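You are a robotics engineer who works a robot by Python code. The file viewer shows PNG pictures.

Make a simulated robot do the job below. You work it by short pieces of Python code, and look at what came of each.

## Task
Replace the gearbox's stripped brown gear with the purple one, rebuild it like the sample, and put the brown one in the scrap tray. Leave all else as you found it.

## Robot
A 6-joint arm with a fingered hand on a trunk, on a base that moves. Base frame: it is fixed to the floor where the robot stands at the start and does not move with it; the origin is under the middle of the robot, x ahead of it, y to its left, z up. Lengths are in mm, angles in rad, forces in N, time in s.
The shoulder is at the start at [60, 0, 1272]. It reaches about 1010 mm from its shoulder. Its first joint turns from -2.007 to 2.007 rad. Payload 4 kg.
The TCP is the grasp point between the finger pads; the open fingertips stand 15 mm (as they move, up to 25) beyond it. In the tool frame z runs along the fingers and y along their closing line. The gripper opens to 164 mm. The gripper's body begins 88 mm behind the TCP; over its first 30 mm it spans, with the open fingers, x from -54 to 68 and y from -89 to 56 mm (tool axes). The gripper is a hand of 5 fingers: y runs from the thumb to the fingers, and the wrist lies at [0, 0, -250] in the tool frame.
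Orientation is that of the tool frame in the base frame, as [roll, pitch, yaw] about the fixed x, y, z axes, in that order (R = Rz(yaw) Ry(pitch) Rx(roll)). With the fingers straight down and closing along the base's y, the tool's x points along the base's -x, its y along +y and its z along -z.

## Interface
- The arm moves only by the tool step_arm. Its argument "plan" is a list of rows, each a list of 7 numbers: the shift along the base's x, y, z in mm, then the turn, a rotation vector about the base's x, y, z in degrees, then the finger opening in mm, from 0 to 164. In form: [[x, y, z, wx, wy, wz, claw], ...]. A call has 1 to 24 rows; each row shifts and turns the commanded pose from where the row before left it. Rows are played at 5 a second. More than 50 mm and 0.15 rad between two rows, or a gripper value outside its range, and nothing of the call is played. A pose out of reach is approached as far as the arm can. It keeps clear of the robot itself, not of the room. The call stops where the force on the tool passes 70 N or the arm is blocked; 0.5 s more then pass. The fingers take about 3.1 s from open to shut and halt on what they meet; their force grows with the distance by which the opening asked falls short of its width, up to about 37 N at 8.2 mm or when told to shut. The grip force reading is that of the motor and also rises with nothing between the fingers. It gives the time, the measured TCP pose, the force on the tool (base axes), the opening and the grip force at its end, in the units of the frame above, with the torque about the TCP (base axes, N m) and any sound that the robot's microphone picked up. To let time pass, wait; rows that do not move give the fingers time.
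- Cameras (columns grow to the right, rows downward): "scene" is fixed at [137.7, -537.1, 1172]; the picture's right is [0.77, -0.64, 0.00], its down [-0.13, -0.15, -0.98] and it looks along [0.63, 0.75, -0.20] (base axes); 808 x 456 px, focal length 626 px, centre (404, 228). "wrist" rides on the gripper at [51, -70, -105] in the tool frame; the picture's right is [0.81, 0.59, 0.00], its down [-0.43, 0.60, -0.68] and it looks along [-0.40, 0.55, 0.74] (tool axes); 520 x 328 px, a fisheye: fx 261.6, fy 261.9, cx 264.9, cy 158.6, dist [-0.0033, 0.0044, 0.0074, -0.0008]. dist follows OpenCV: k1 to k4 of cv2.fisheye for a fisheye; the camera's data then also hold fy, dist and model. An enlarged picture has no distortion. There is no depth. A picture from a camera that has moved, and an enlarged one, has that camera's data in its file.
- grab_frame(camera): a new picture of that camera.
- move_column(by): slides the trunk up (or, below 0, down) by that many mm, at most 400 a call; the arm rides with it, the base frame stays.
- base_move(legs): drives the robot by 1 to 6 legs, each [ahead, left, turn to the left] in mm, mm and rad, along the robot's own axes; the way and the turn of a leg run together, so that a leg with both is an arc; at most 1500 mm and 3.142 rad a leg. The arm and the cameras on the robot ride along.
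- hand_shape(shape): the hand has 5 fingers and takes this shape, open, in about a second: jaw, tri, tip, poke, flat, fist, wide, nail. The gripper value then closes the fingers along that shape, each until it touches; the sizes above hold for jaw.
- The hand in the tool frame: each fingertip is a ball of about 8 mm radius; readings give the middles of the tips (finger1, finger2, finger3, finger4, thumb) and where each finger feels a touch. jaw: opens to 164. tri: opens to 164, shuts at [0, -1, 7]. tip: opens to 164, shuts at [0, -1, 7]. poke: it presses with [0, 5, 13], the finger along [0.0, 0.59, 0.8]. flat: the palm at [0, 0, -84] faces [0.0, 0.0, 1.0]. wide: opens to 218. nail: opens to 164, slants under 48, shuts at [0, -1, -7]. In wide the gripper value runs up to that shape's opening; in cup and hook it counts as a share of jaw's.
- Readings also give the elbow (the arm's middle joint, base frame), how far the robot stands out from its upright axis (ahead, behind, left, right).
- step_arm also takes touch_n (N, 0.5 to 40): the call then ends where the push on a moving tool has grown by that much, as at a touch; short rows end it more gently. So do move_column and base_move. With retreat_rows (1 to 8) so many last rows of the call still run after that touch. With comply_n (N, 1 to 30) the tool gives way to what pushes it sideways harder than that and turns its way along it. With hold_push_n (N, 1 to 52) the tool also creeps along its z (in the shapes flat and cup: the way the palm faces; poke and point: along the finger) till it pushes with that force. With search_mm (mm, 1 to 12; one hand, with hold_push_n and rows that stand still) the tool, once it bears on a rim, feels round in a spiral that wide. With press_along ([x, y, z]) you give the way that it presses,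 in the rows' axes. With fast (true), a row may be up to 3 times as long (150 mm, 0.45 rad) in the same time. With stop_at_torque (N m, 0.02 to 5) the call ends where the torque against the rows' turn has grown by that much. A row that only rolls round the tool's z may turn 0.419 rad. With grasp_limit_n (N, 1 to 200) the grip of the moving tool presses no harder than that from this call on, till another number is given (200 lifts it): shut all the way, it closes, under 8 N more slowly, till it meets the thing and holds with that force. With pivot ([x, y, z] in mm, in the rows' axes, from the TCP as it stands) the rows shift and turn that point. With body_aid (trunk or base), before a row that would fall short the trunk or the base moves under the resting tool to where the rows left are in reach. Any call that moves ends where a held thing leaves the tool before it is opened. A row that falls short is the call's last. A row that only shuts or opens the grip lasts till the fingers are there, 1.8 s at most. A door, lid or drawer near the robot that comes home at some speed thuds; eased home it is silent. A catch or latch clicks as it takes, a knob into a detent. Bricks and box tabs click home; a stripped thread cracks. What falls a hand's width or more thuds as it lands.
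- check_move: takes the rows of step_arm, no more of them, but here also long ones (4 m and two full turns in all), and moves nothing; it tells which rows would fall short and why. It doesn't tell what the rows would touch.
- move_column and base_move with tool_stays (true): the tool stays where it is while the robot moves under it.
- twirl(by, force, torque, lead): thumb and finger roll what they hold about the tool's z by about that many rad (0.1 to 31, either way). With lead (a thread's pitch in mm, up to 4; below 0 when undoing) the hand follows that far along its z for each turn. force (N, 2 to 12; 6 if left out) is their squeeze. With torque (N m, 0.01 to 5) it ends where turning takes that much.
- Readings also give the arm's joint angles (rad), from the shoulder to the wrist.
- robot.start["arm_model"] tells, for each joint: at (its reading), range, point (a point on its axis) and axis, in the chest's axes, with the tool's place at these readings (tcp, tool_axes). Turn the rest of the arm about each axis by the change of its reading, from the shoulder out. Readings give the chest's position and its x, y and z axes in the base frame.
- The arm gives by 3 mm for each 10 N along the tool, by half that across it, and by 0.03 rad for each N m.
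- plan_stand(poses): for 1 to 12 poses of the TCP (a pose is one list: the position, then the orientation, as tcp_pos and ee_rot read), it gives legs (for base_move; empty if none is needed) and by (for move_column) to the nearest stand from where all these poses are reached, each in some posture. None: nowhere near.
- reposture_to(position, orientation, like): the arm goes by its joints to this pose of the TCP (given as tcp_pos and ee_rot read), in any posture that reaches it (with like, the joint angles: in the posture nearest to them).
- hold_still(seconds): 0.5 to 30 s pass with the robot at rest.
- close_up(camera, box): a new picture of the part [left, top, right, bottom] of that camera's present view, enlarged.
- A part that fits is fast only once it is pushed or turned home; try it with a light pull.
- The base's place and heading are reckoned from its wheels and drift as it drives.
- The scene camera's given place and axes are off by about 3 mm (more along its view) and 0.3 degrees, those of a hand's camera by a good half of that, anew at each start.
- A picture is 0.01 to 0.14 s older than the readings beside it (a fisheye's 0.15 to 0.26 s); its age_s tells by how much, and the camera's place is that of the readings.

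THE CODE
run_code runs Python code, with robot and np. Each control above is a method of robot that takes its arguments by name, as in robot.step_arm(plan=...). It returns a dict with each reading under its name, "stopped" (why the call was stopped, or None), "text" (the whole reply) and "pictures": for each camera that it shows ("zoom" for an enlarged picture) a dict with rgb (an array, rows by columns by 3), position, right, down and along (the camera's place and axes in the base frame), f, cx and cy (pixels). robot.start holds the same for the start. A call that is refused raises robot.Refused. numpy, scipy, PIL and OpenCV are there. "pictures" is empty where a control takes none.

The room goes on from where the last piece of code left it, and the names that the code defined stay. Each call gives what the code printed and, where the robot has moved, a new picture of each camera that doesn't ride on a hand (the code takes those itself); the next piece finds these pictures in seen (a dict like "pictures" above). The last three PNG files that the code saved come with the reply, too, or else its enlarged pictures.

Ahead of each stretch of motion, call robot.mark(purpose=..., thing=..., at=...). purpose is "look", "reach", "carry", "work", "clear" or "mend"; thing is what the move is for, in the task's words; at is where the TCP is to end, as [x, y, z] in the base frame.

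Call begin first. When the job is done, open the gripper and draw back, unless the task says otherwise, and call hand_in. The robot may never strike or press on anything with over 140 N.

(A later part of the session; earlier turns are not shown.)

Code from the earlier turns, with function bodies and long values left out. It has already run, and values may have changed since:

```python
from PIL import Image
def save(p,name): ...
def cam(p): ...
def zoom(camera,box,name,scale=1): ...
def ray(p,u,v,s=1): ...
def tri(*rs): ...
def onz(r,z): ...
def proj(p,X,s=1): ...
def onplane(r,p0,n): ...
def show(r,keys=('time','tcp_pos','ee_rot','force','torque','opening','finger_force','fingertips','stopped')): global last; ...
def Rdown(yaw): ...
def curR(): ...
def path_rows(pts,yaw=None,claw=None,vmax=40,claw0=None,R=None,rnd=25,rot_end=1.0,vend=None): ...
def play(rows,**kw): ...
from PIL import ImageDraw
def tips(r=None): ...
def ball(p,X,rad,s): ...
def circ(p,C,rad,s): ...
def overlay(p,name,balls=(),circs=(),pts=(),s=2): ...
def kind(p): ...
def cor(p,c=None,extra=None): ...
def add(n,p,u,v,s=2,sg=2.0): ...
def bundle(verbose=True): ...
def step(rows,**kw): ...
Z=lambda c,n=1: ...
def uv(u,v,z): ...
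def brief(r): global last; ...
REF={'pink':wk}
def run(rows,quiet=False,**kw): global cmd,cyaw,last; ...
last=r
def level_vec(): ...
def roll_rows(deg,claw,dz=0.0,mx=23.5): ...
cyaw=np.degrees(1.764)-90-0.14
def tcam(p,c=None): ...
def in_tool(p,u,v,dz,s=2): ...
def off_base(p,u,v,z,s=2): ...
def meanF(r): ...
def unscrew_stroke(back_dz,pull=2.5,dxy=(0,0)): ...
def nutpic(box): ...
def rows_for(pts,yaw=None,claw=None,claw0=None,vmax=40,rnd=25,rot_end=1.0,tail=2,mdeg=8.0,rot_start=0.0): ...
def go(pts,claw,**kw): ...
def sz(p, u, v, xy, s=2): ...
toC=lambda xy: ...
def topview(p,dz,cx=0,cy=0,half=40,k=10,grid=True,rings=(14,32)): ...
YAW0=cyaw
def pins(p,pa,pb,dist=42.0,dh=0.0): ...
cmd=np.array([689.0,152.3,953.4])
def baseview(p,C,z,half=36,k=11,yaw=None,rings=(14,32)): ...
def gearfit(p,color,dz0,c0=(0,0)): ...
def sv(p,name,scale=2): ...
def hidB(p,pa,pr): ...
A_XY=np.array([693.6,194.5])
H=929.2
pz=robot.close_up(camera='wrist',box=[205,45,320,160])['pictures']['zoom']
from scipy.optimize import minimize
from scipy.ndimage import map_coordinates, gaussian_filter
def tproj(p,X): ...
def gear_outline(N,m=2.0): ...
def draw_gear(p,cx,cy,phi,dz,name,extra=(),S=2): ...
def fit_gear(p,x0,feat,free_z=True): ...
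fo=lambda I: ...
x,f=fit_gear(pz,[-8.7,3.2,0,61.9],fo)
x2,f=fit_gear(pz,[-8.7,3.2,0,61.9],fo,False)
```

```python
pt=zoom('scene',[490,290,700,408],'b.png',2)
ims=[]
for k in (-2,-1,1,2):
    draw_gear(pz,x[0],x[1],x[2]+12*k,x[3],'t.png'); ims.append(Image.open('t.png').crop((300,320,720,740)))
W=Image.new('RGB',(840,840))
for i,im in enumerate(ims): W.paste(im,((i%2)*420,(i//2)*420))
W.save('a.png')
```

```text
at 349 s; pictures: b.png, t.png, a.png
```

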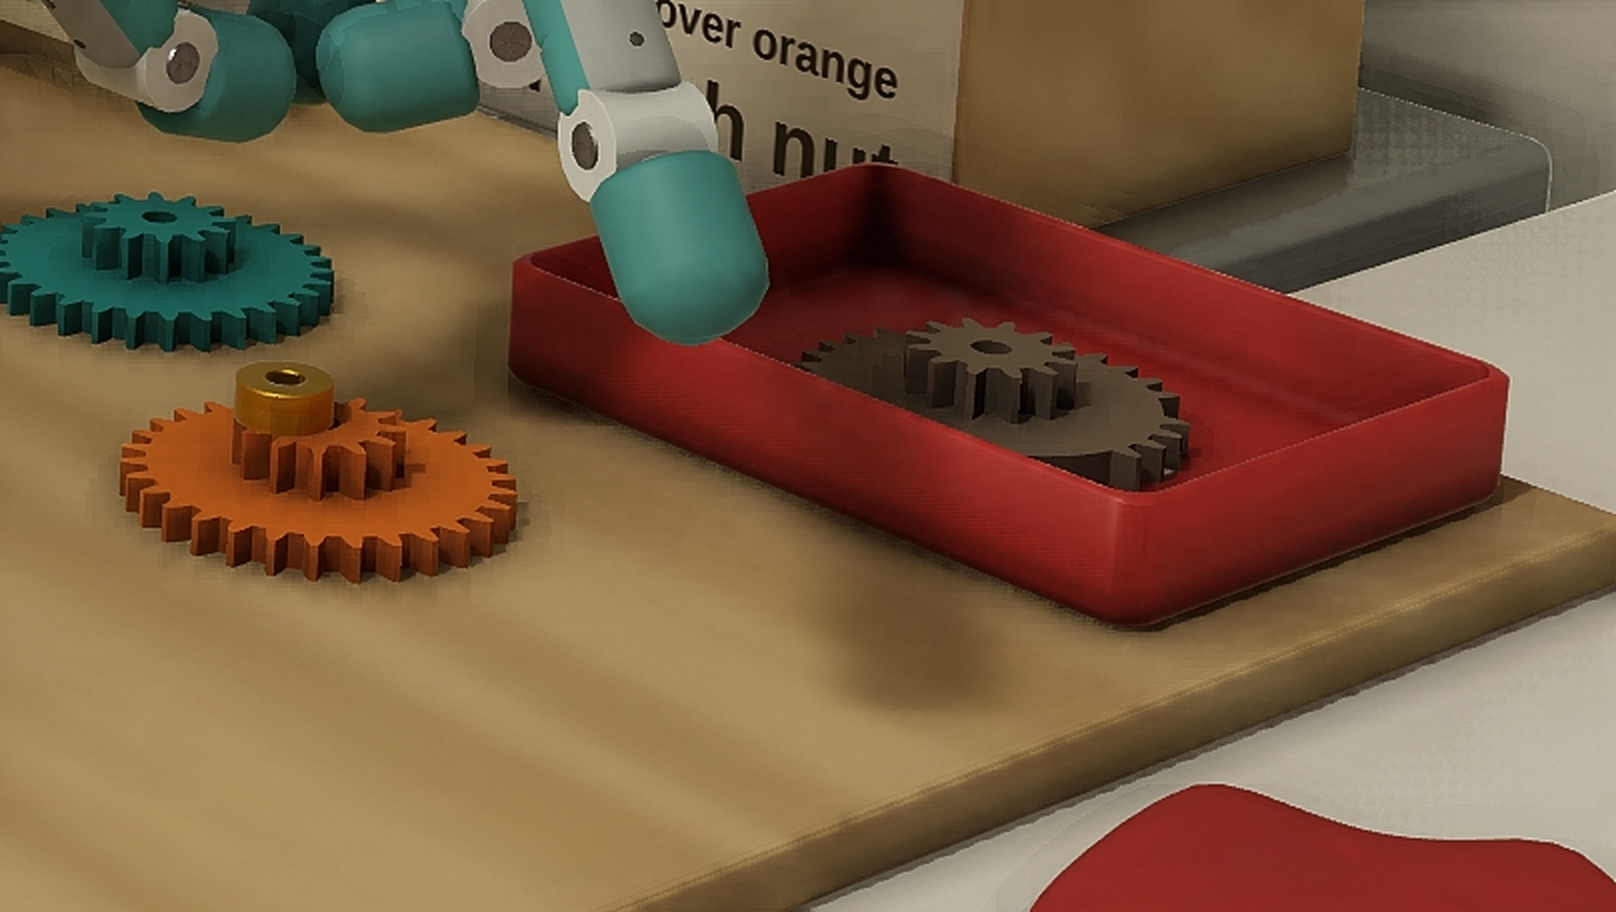

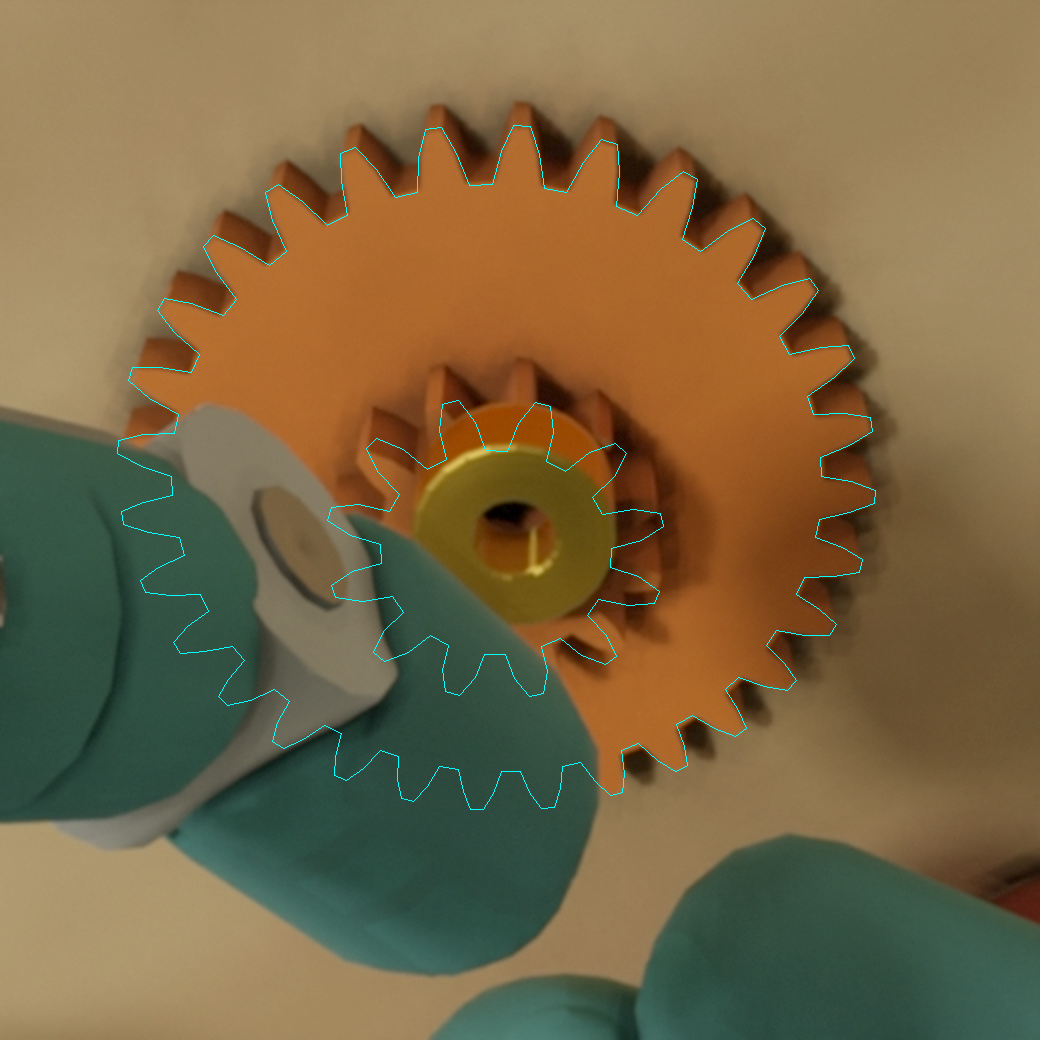

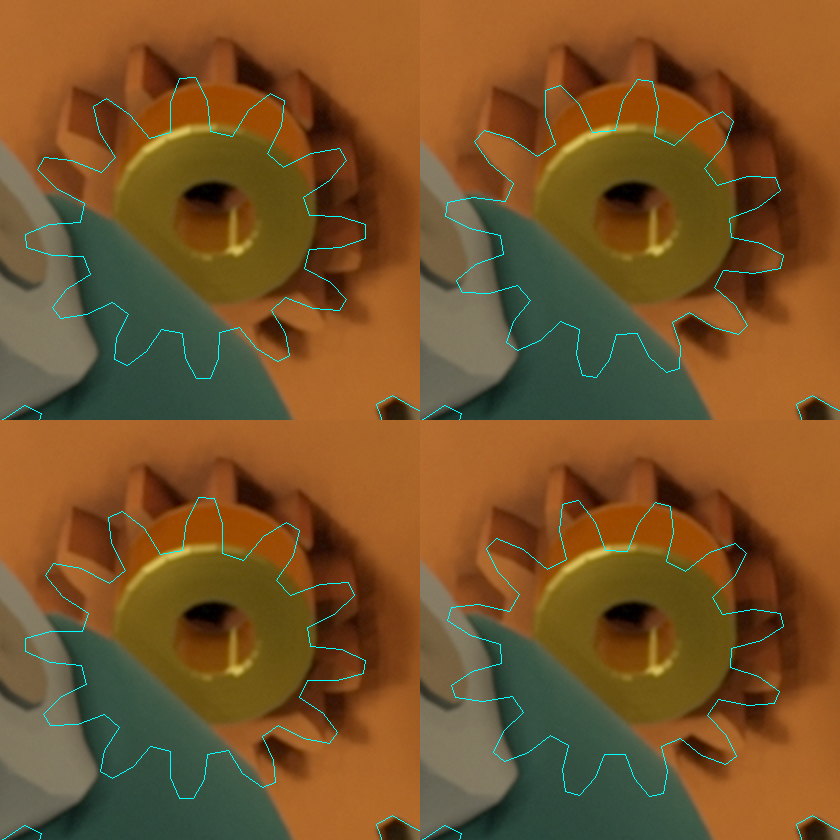

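```python
c=cor(pt)
print([onz(ray(c,*q,2),861.3) for q in [(510,372),(1120,627),(1502,490)]])
print(sz(pt,513,262,onz(ray(c,510,372,2),861.3)[:2]))
print('orange',onz(ray(c,319,477,2),867.3),'spacer',onz(ray(c,285,378,2),882.3),'teal',onz(ray(c,157,216,2),875.3))
print(cmd,cyaw,level_vec())
```

```text
[array([810.8, -56.1, 861.3]), array([ 795.2, -181.3,  861.3]), array([ 893.2, -192.9,  861.3])]
(np.float64(881.5), -0.4)
orange [735.7 -74.  867.3] spacer [735.  -66.8 882.3] teal [794.8  11.1 875.3]
[735.01862728 -63.1960928  928.92960313] -6.144387233821319 [-0.15946493 -0.42064979 -0.        ]
at 349 s; pictures: none, as the robot has not moved
```

```python
cmd=np.array([737.0,-63.2,928.9]); OG=np.array([738.9,-72.5])
robot.mark(purpose='mend',thing='brass spacer on the orange gear',at=[752.1,-67.8,872.8])
S0=OG+[8.6,12.1]
r=go([[*S0,900],[*S0,872.8]],claw=32,yaw=cyaw-16.1,vmax=16,rnd=12,tail=3,rot_end=0.6)
pz=robot.close_up(camera='wrist',box=[170,50,330,210])['pictures']['zoom']
x,f=fit_gear(pz,[-14.4,-3.4,30,5.5],fo); print(x,f)
draw_gear(pz,*x[:3],x[3],'a.png',extra=[(x[0],x[1],x[3]-15,8)])
ps=zoom('scene',[495,325,575,370],'c.png',2)
```

```text
t=350.4 tcp=[747.0, -58.7, 873.4] cmd=[747.5, -60.4, 872.8] rot=[3.141, -0.005, 1.187] F=[1.1, 0.0, -0.2] T=[0.03, -0.01, 0.01] open=31.3 ff=0.0
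   tips=[[112.4, -35.8, -11.8], [13.8, 19.0, -7.1], [-14.1, 19.5, -7.1], [-113.3, -35.9, -10.7], [-0.1, -23.6, -7.1]]
   ['mean force: [0.0, 0.11, -0.14]']
[-14.30732724  -3.75289761  30.12630738   5.55415524] -0.48186330380947423
at 350 s; pictures: scene, a.png, c.png
```

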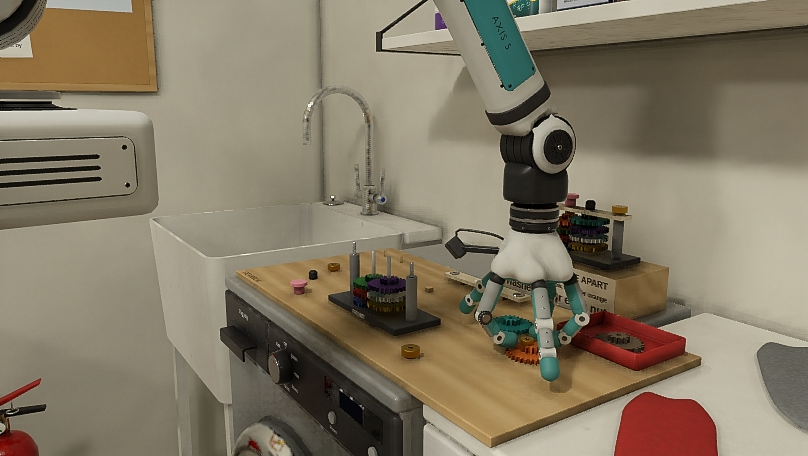

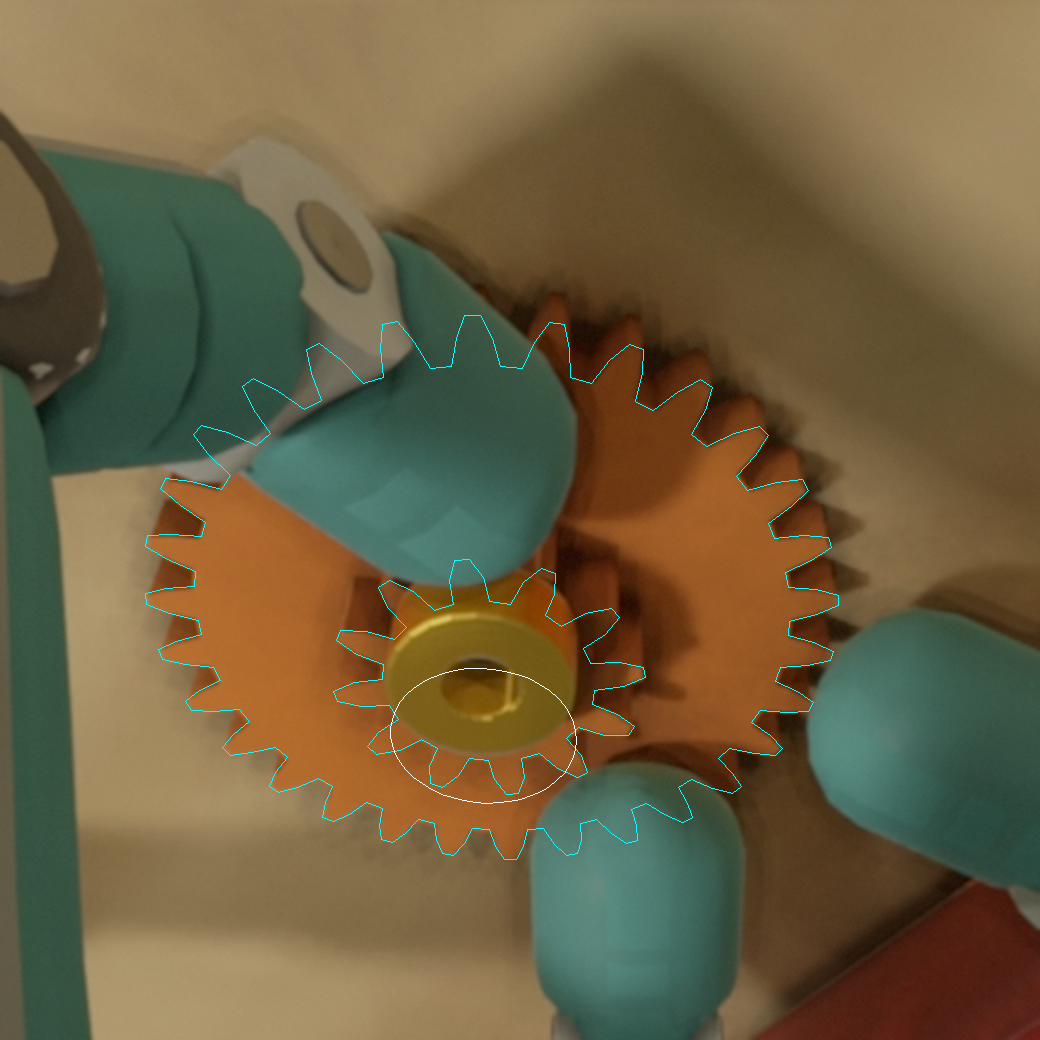

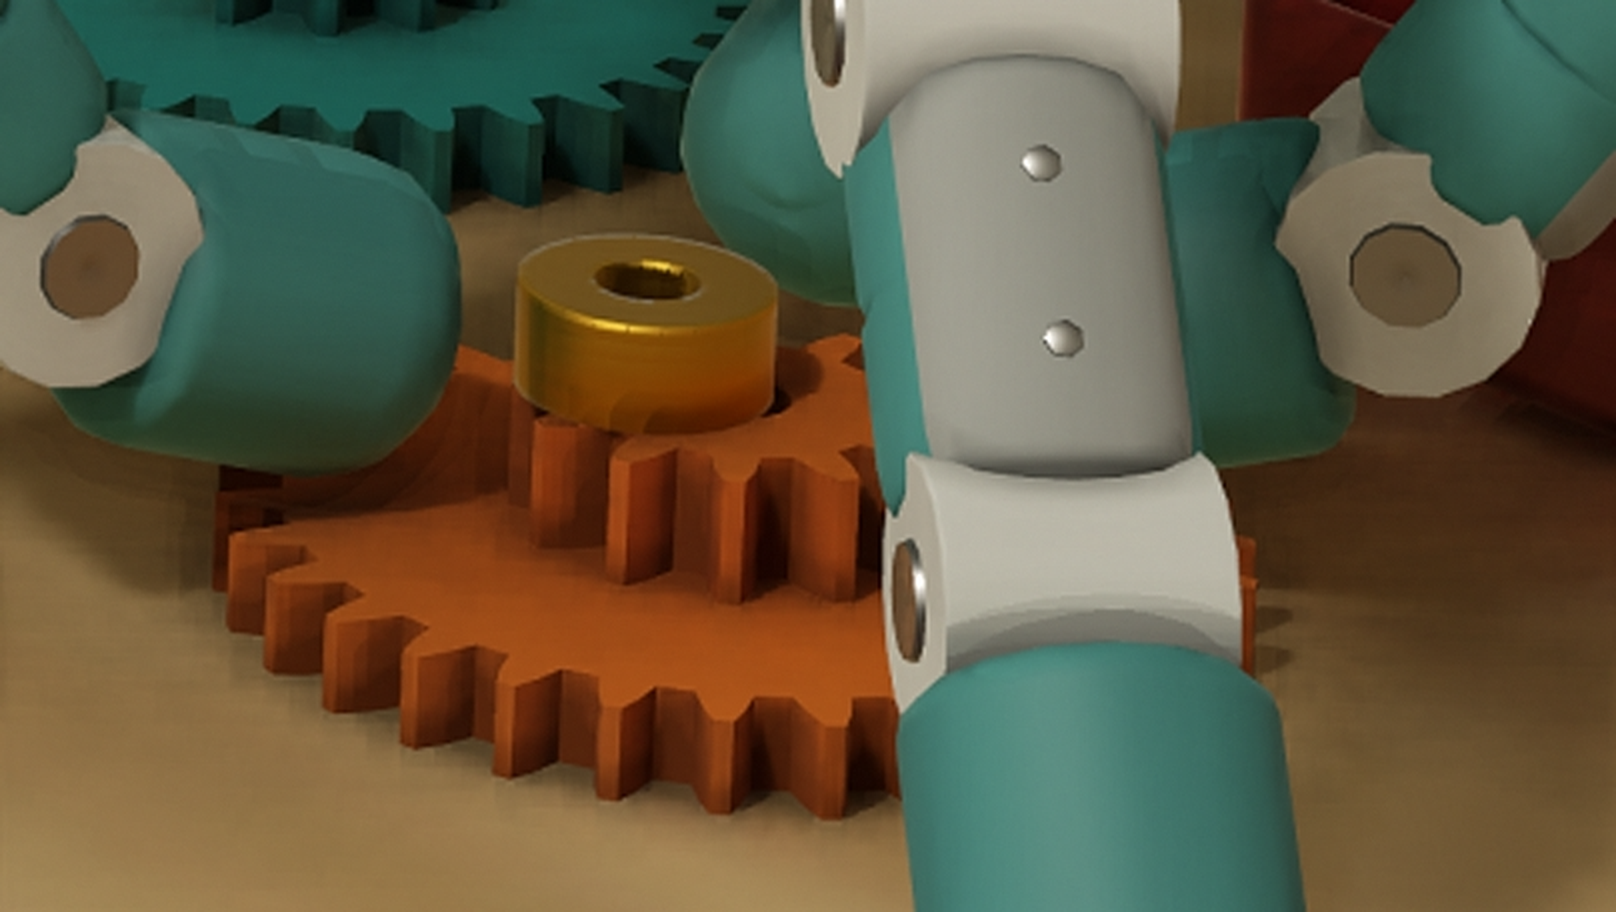

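```python
dv=np.array([0.53,-0.844,0])
r=run([[*(dv*k),0,0,0,32] for k in (2.5,2,1.5,1.2,0.8)]+Z(32,3))
pz=robot.close_up(camera='wrist',box=[170,50,330,210])['pictures']['zoom']
x,f=fit_gear(pz,[-9.7,-10.2,30,5.5],fo); print(x,f)
draw_gear(pz,*x[:3],x[3],'a.png',extra=[(x[0],x[1],x[3]-15,8)])
ps=zoom('scene',[495,325,575,370],'c.png',2)
```

```text
t=352.0 tcp=[752.1, -67.5, 875.0] cmd=[751.7, -67.2, 872.8] rot=[3.141, -0.005, 1.187] F=[0.6, -0.5, -0.1] T=[0.01, -0.01, -0.02] open=31.3 ff=0.0
   tips=[[112.4, -35.8, -11.8], [13.8, 19.0, -7.1], [-14.1, 19.5, -7.1], [-113.3, -35.9, -10.7], [-0.1, -23.6, -7.1]]
   ['mean force: [0.04, -0.05, -0.19]']
[-8.83160154 -9.67037641 29.97387807  5.98700785] -0.4665743992298364
at 352 s; pictures: scene, a.png, c.png
```

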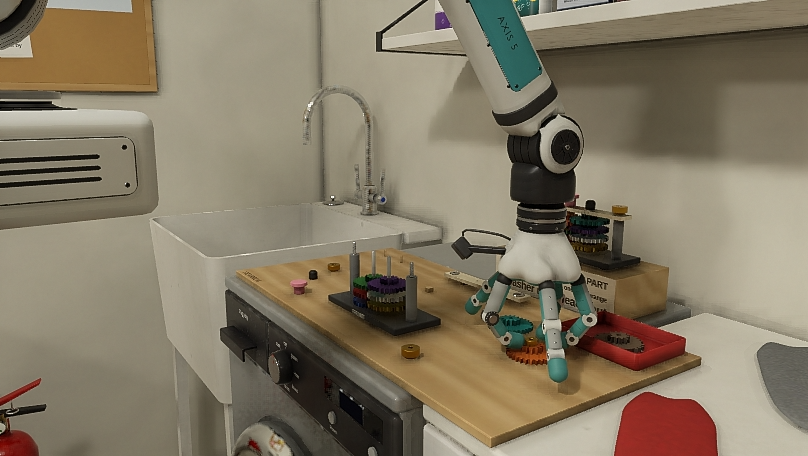

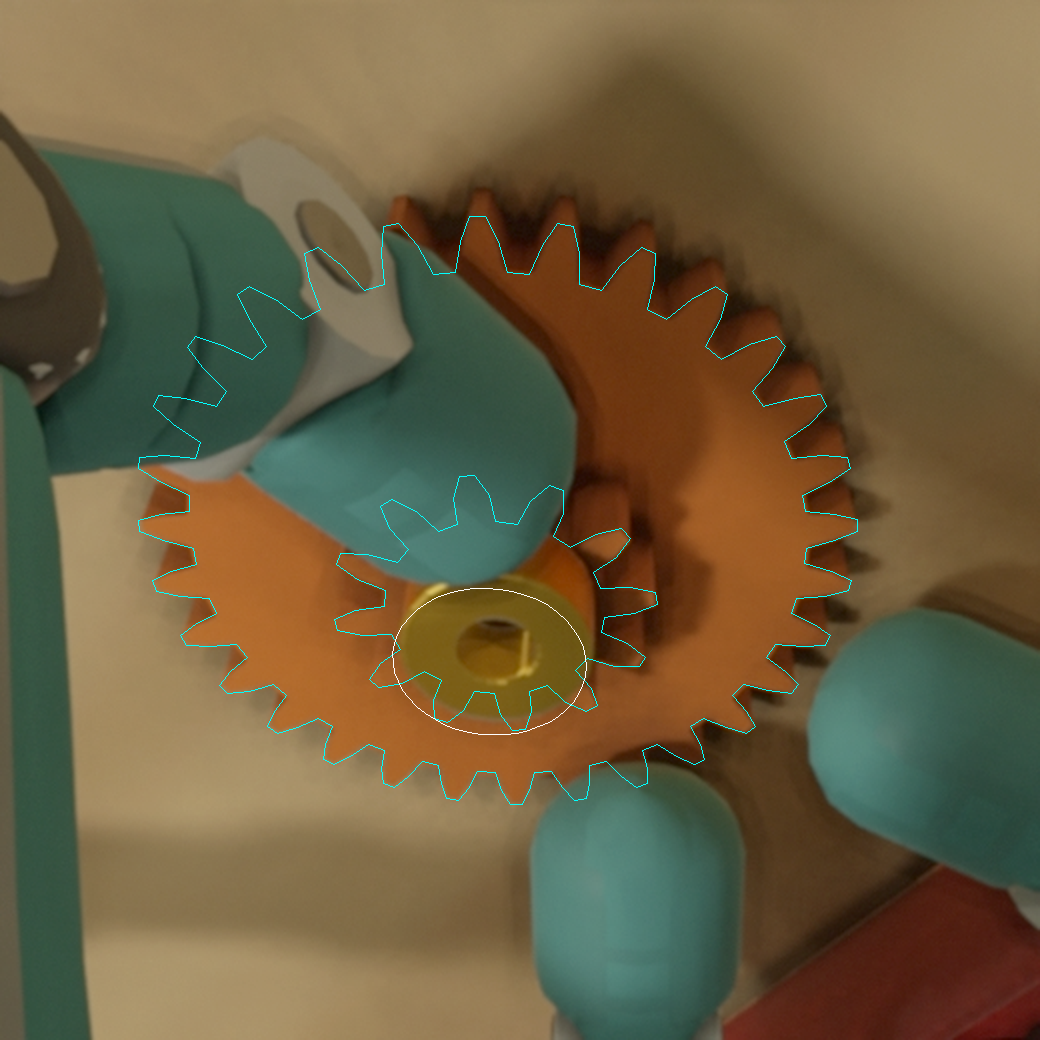

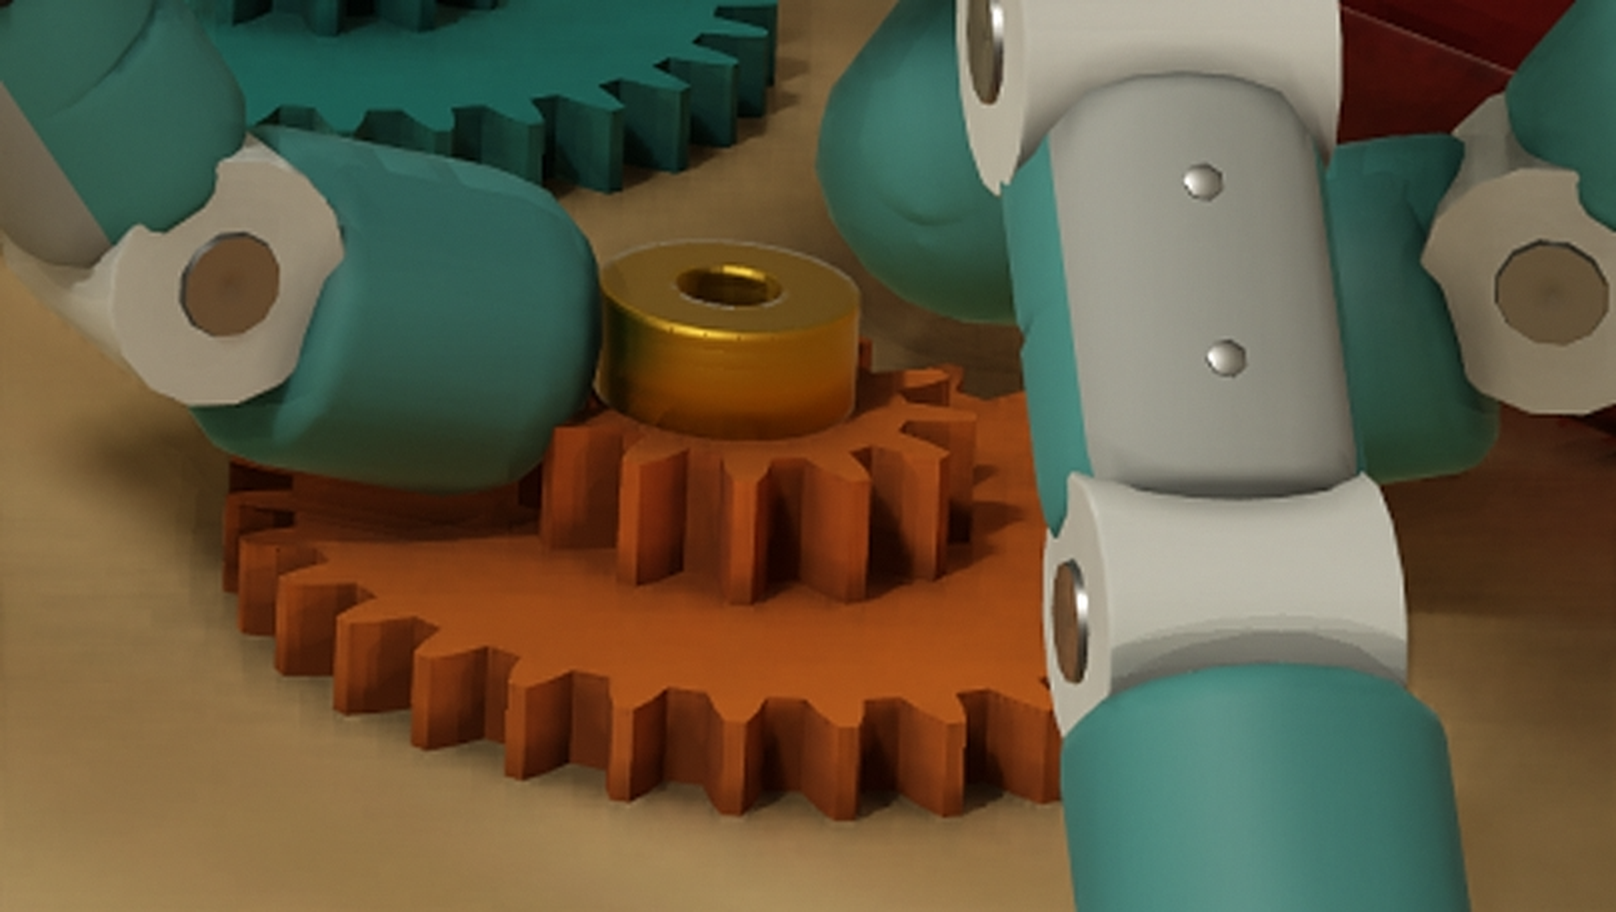

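```python
def fit_circle(p,x0,dz,r_,feat):
    F=gaussian_filter(feat(p['rgb'].astype(float)),0.7); a=np.linspace(0,2*np.pi,120,endpoint=False); N_=np.column_stack([np.cos(a),np.sin(a)])
    def cost(x):
        val=[]
        for sg in (-0.35,0.35):
            Q=x+N_*(r_+sg); u,v=tproj(p,np.column_stack([Q,np.full(len(Q),dz)])); val.append(map_coordinates(F,[v,u],order=1))
        return -np.mean(np.tanh((val[0]-val[1])/15))
    best=min((minimize(cost,np.array(x0)+d,method='Nelder-Mead',options=dict(initial_simplex=np.array(x0)+d+np.array([[0,0],[.4,0],[0,.4]]))) for d in ([0,0],[1,0],[-1,0],[0,1],[0,-1])),key=lambda r:r.fun)
    return best.x,best.fun
fy=lambda I:(1.6*I[...,1]-I[...,0]-I[...,2])
s,f=fit_circle(pz,x[:2]+[1.3,-.9],x[3]-15,7.9,fy); print(s,f,s-x[:2])
draw_gear(pz,*x[:3],x[3],'a.png',extra=[(s[0],s[1],x[3]-15,7.9),(s[0],s[1],x[3]-15,3.3)])
```

```text
[ -7.34181244 -10.72970755] -0.7625653700114249 [ 1.48978911 -1.05933113]
at 352 s; pictures: a.png
```

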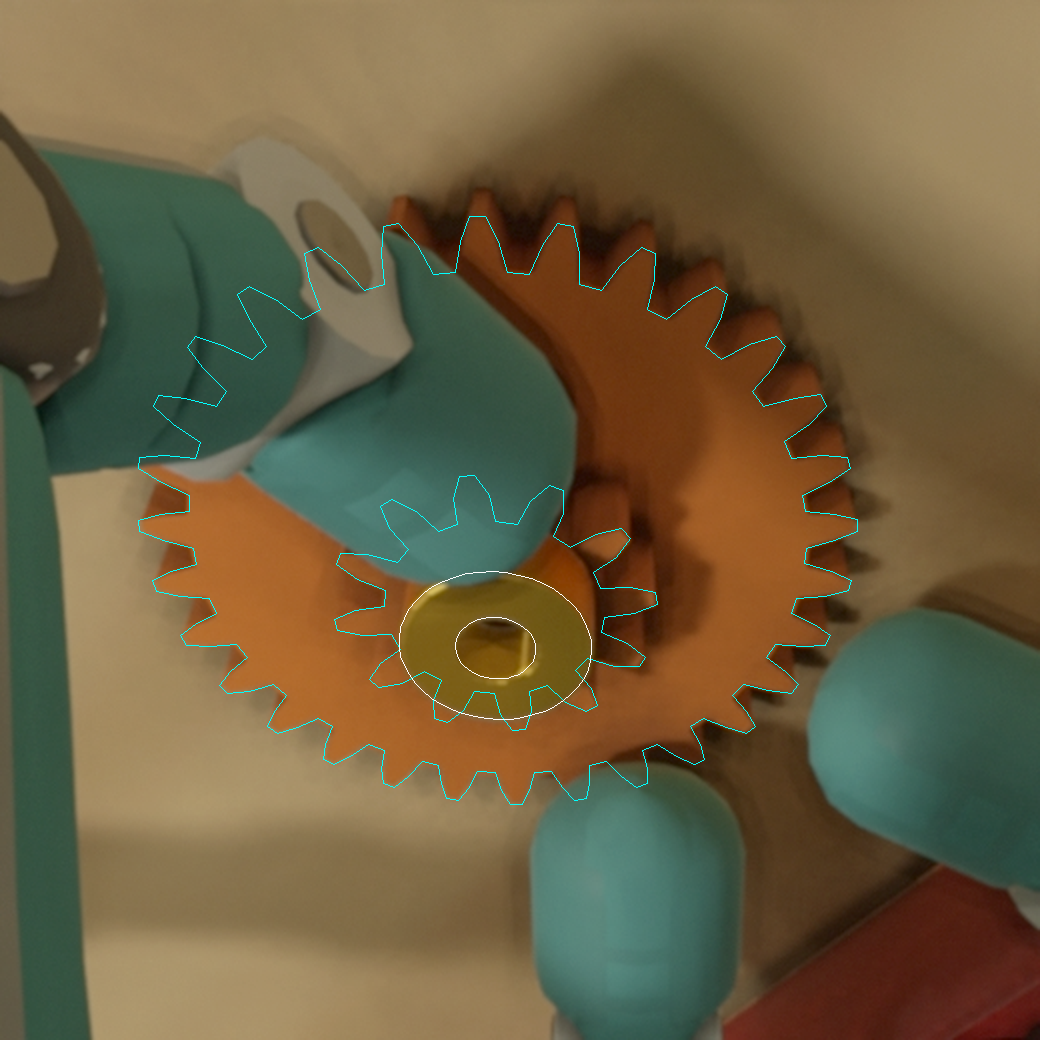

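```python
r=run([[0,0,1.8,0,0,0,32],[-0.2,-0.8,0,0,0,0,32],[-0.1,-0.7,0,0,0,0,32]]+Z(32,3))
pz=robot.close_up(camera='wrist',box=[170,50,330,210])['pictures']['zoom']
x,f=fit_gear(pz,[-7.5,-10,30,7.5],fo); print(x,f)
s,f=fit_circle(pz,x[:2],x[3]-15,7.9,fy); print(s,f,s-x[:2])
draw_gear(pz,*x[:3],x[3],'a.png',extra=[(s[0],s[1],x[3]-15,7.9),(s[0],s[1],x[3]-15,3.3)])
ps=zoom('scene',[495,325,575,370],'c.png',2)
```

```text
t=353.3 tcp=[752.5, -67.4, 876.2] cmd=[751.4, -68.7, 874.6] rot=[3.141, -0.005, 1.187] F=[-0.7, 0.4, 0.5] T=[-0.02, 0.03, -0.01] open=31.3 ff=0.2
   tips=[[112.4, -35.8, -11.8], [13.8, 19.0, -7.1], [-14.1, 19.5, -7.1], [-113.3, -35.9, -10.7], [-0.1, -23.6, -7.1]]
   ['mean force: [0.02, 0.2, 0.2]']
[-8.63770455 -9.70490837 29.98144866  6.95422305] -0.47674819681622926
[ -7.17272533 -10.70968425] -0.76532888296705 [ 1.46497921 -1.00477588]
at 353 s; pictures: scene, a.png, c.png
```

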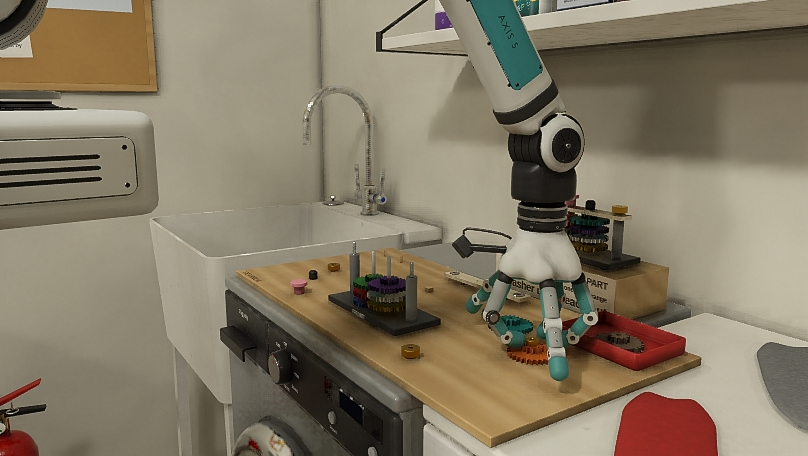

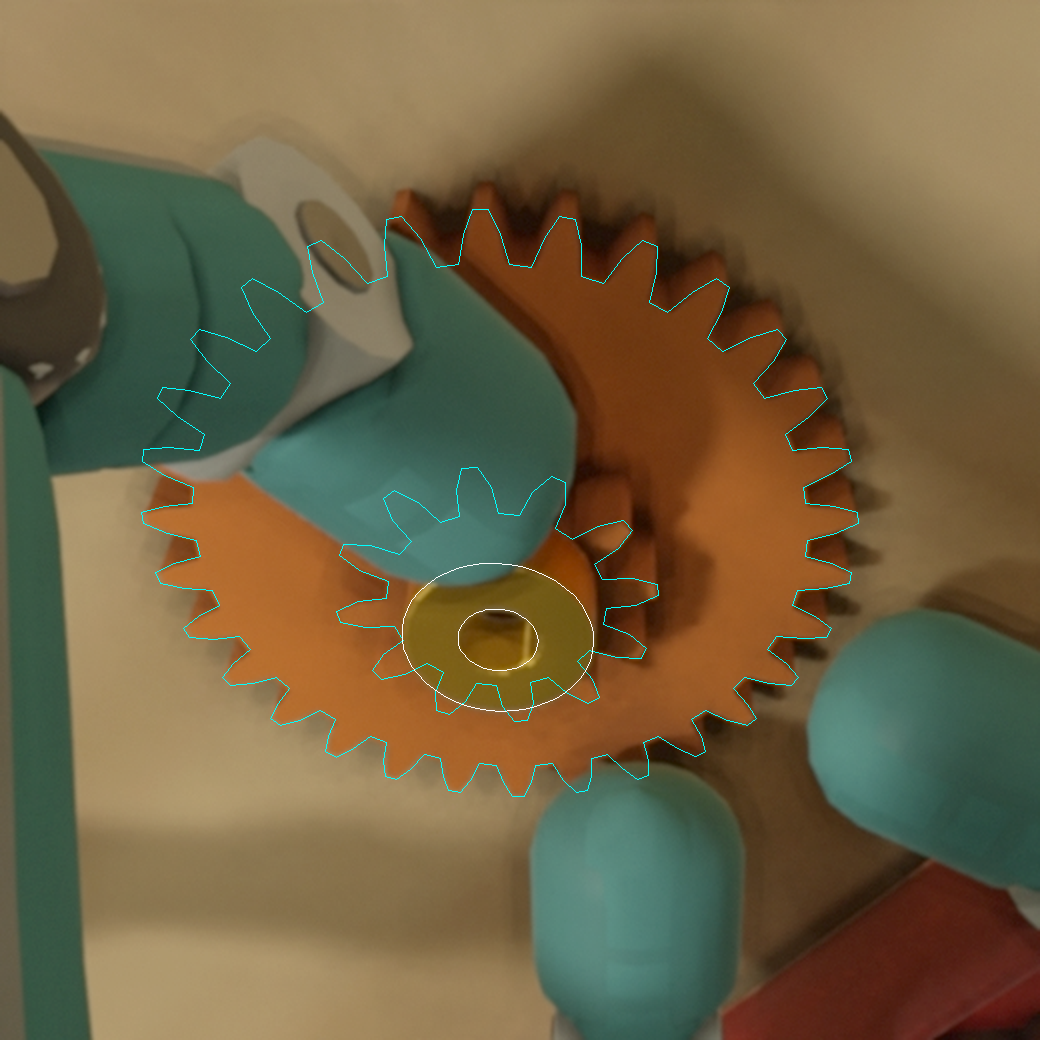

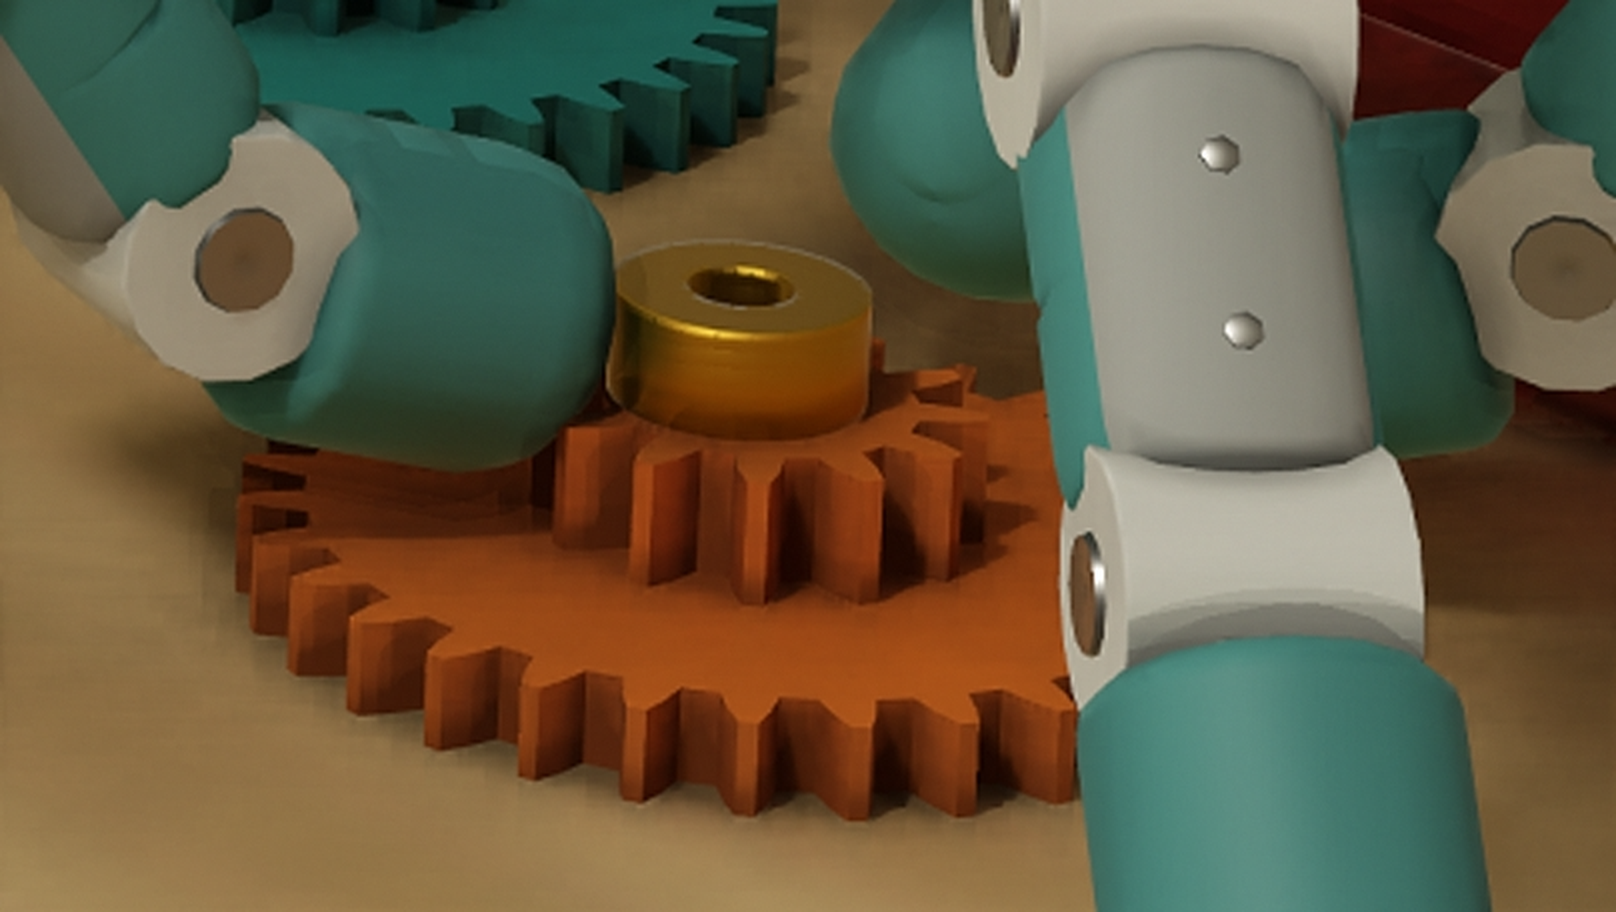

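```python
r=go([cmd+[-12.2,-3.4,-0.3]],claw=32,vmax=6,tail=3)
pz=robot.close_up(camera='wrist',box=[185,50,345,210])['pictures']['zoom']
x,f=fit_gear(pz,[-1,-0.4,30,7],fo); print(x,f)
s,f=fit_circle(pz,x[:2]+[1.4,-1],x[3]-15,7.9,fy); print(s,f,s-x[:2])
draw_gear(pz,*x[:3],x[3],'a.png',extra=[(s[0],s[1],x[3]-15,7.9),(s[0],s[1],x[3]-15,3.3)])
ps=zoom('scene',[495,325,575,370],'c.png',2)
```

```text
t=354.6 tcp=[740.6, -71.4, 875.9] cmd=[739.2, -72.1, 874.3] rot=[3.141, -0.005, 1.187] F=[-0.4, 0.9, 0.5] T=[0.01, 0.03, 0.0] open=31.3 ff=0.2
   tips=[[112.4, -35.8, -11.8], [13.8, 19.0, -7.1], [-14.1, 19.5, -7.1], [-113.3, -35.9, -10.7], [-0.1, -23.6, -7.1]]
   ['mean force: [0.07, 0.18, 0.16]']
[-0.38243271  0.24709208 29.965752    7.05382849] -0.30665679528528794
[ 1.08162829 -0.78472387] -0.9320663228245891 [ 1.464061   -1.03181595]
at 355 s; pictures: scene, a.png, c.png
```

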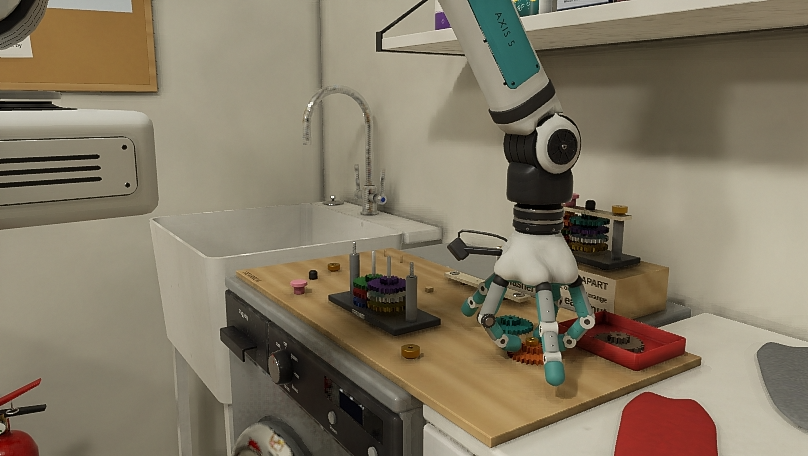

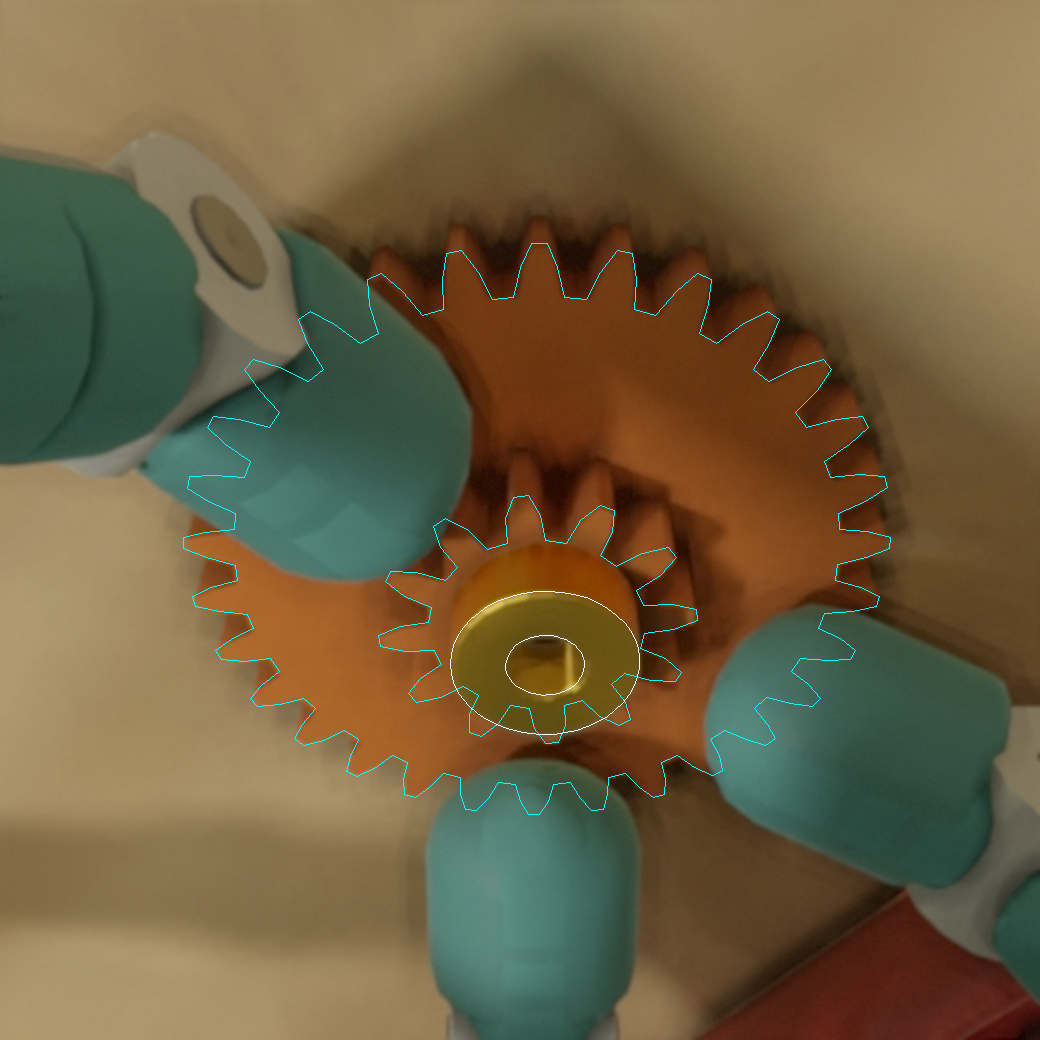

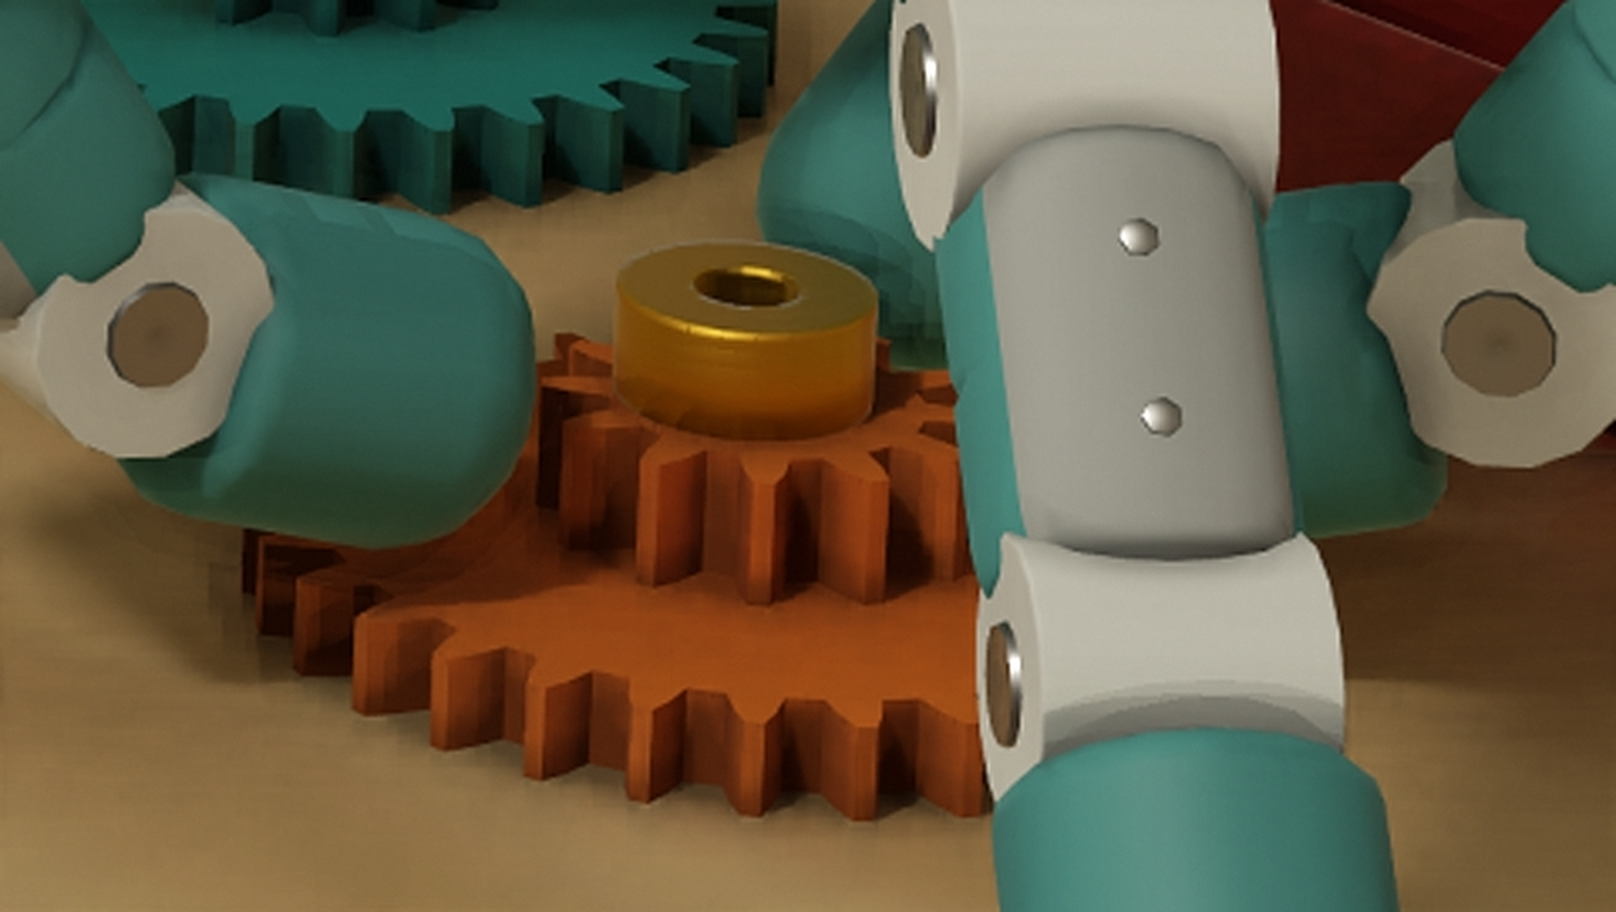

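```python
r=run(Z(0,4),grasp_limit_n=3)
def look_sp(x0,box=[185,50,345,210]):
    global pz,x,s
    pz=robot.close_up(camera='wrist',box=box)['pictures']['zoom']
    x,f=fit_gear(pz,x0,fo); print('gear',x.round(2),round(f,2))
    s,f=fit_circle(pz,x[:2]+[0.5,-.5],x[3]-15,7.9,fy); print('spacer',s.round(2),round(f,2),'off',(s-x[:2]).round(2))
    draw_gear(pz,*x[:3],x[3],'a.png',extra=[(s[0],s[1],x[3]-15,7.9),(s[0],s[1],x[3]-15,3.3)])
look_sp([0,-0.4,30,7])
ps=zoom('scene',[495,325,575,370],'c.png',2)
```

```text
t=356.4 tcp=[740.7, -71.3, 875.9] cmd=[739.2, -72.1, 874.3] rot=[3.141, -0.005, 1.187] F=[-0.2, -0.9, 0.4] T=[-0.04, 0.0, 0.01] open=15.1 ff=2.4
   tips=[[102.5, -33.1, -3.4], [9.8, 13.1, -7.1], [-10.1, 13.1, -7.3], [-101.8, -33.4, -2.3], [-0.3, -16.4, -6.3]]
   ['mean force: [0.11, 0.1, 0.65]', 'touch: [-, [8.2, 7.8, 0.1], [-7.4, 7.7, -0.4], -, [0.0, -10.4, 0.1]]']
gear [ 1.000e-02 -4.100e-01  3.027e+01  7.020e+00] -0.3
spacer [ 1.46 -1.12] -0.46 off [ 1.44 -0.71]
at 356 s; pictures: scene, a.png, c.png
```

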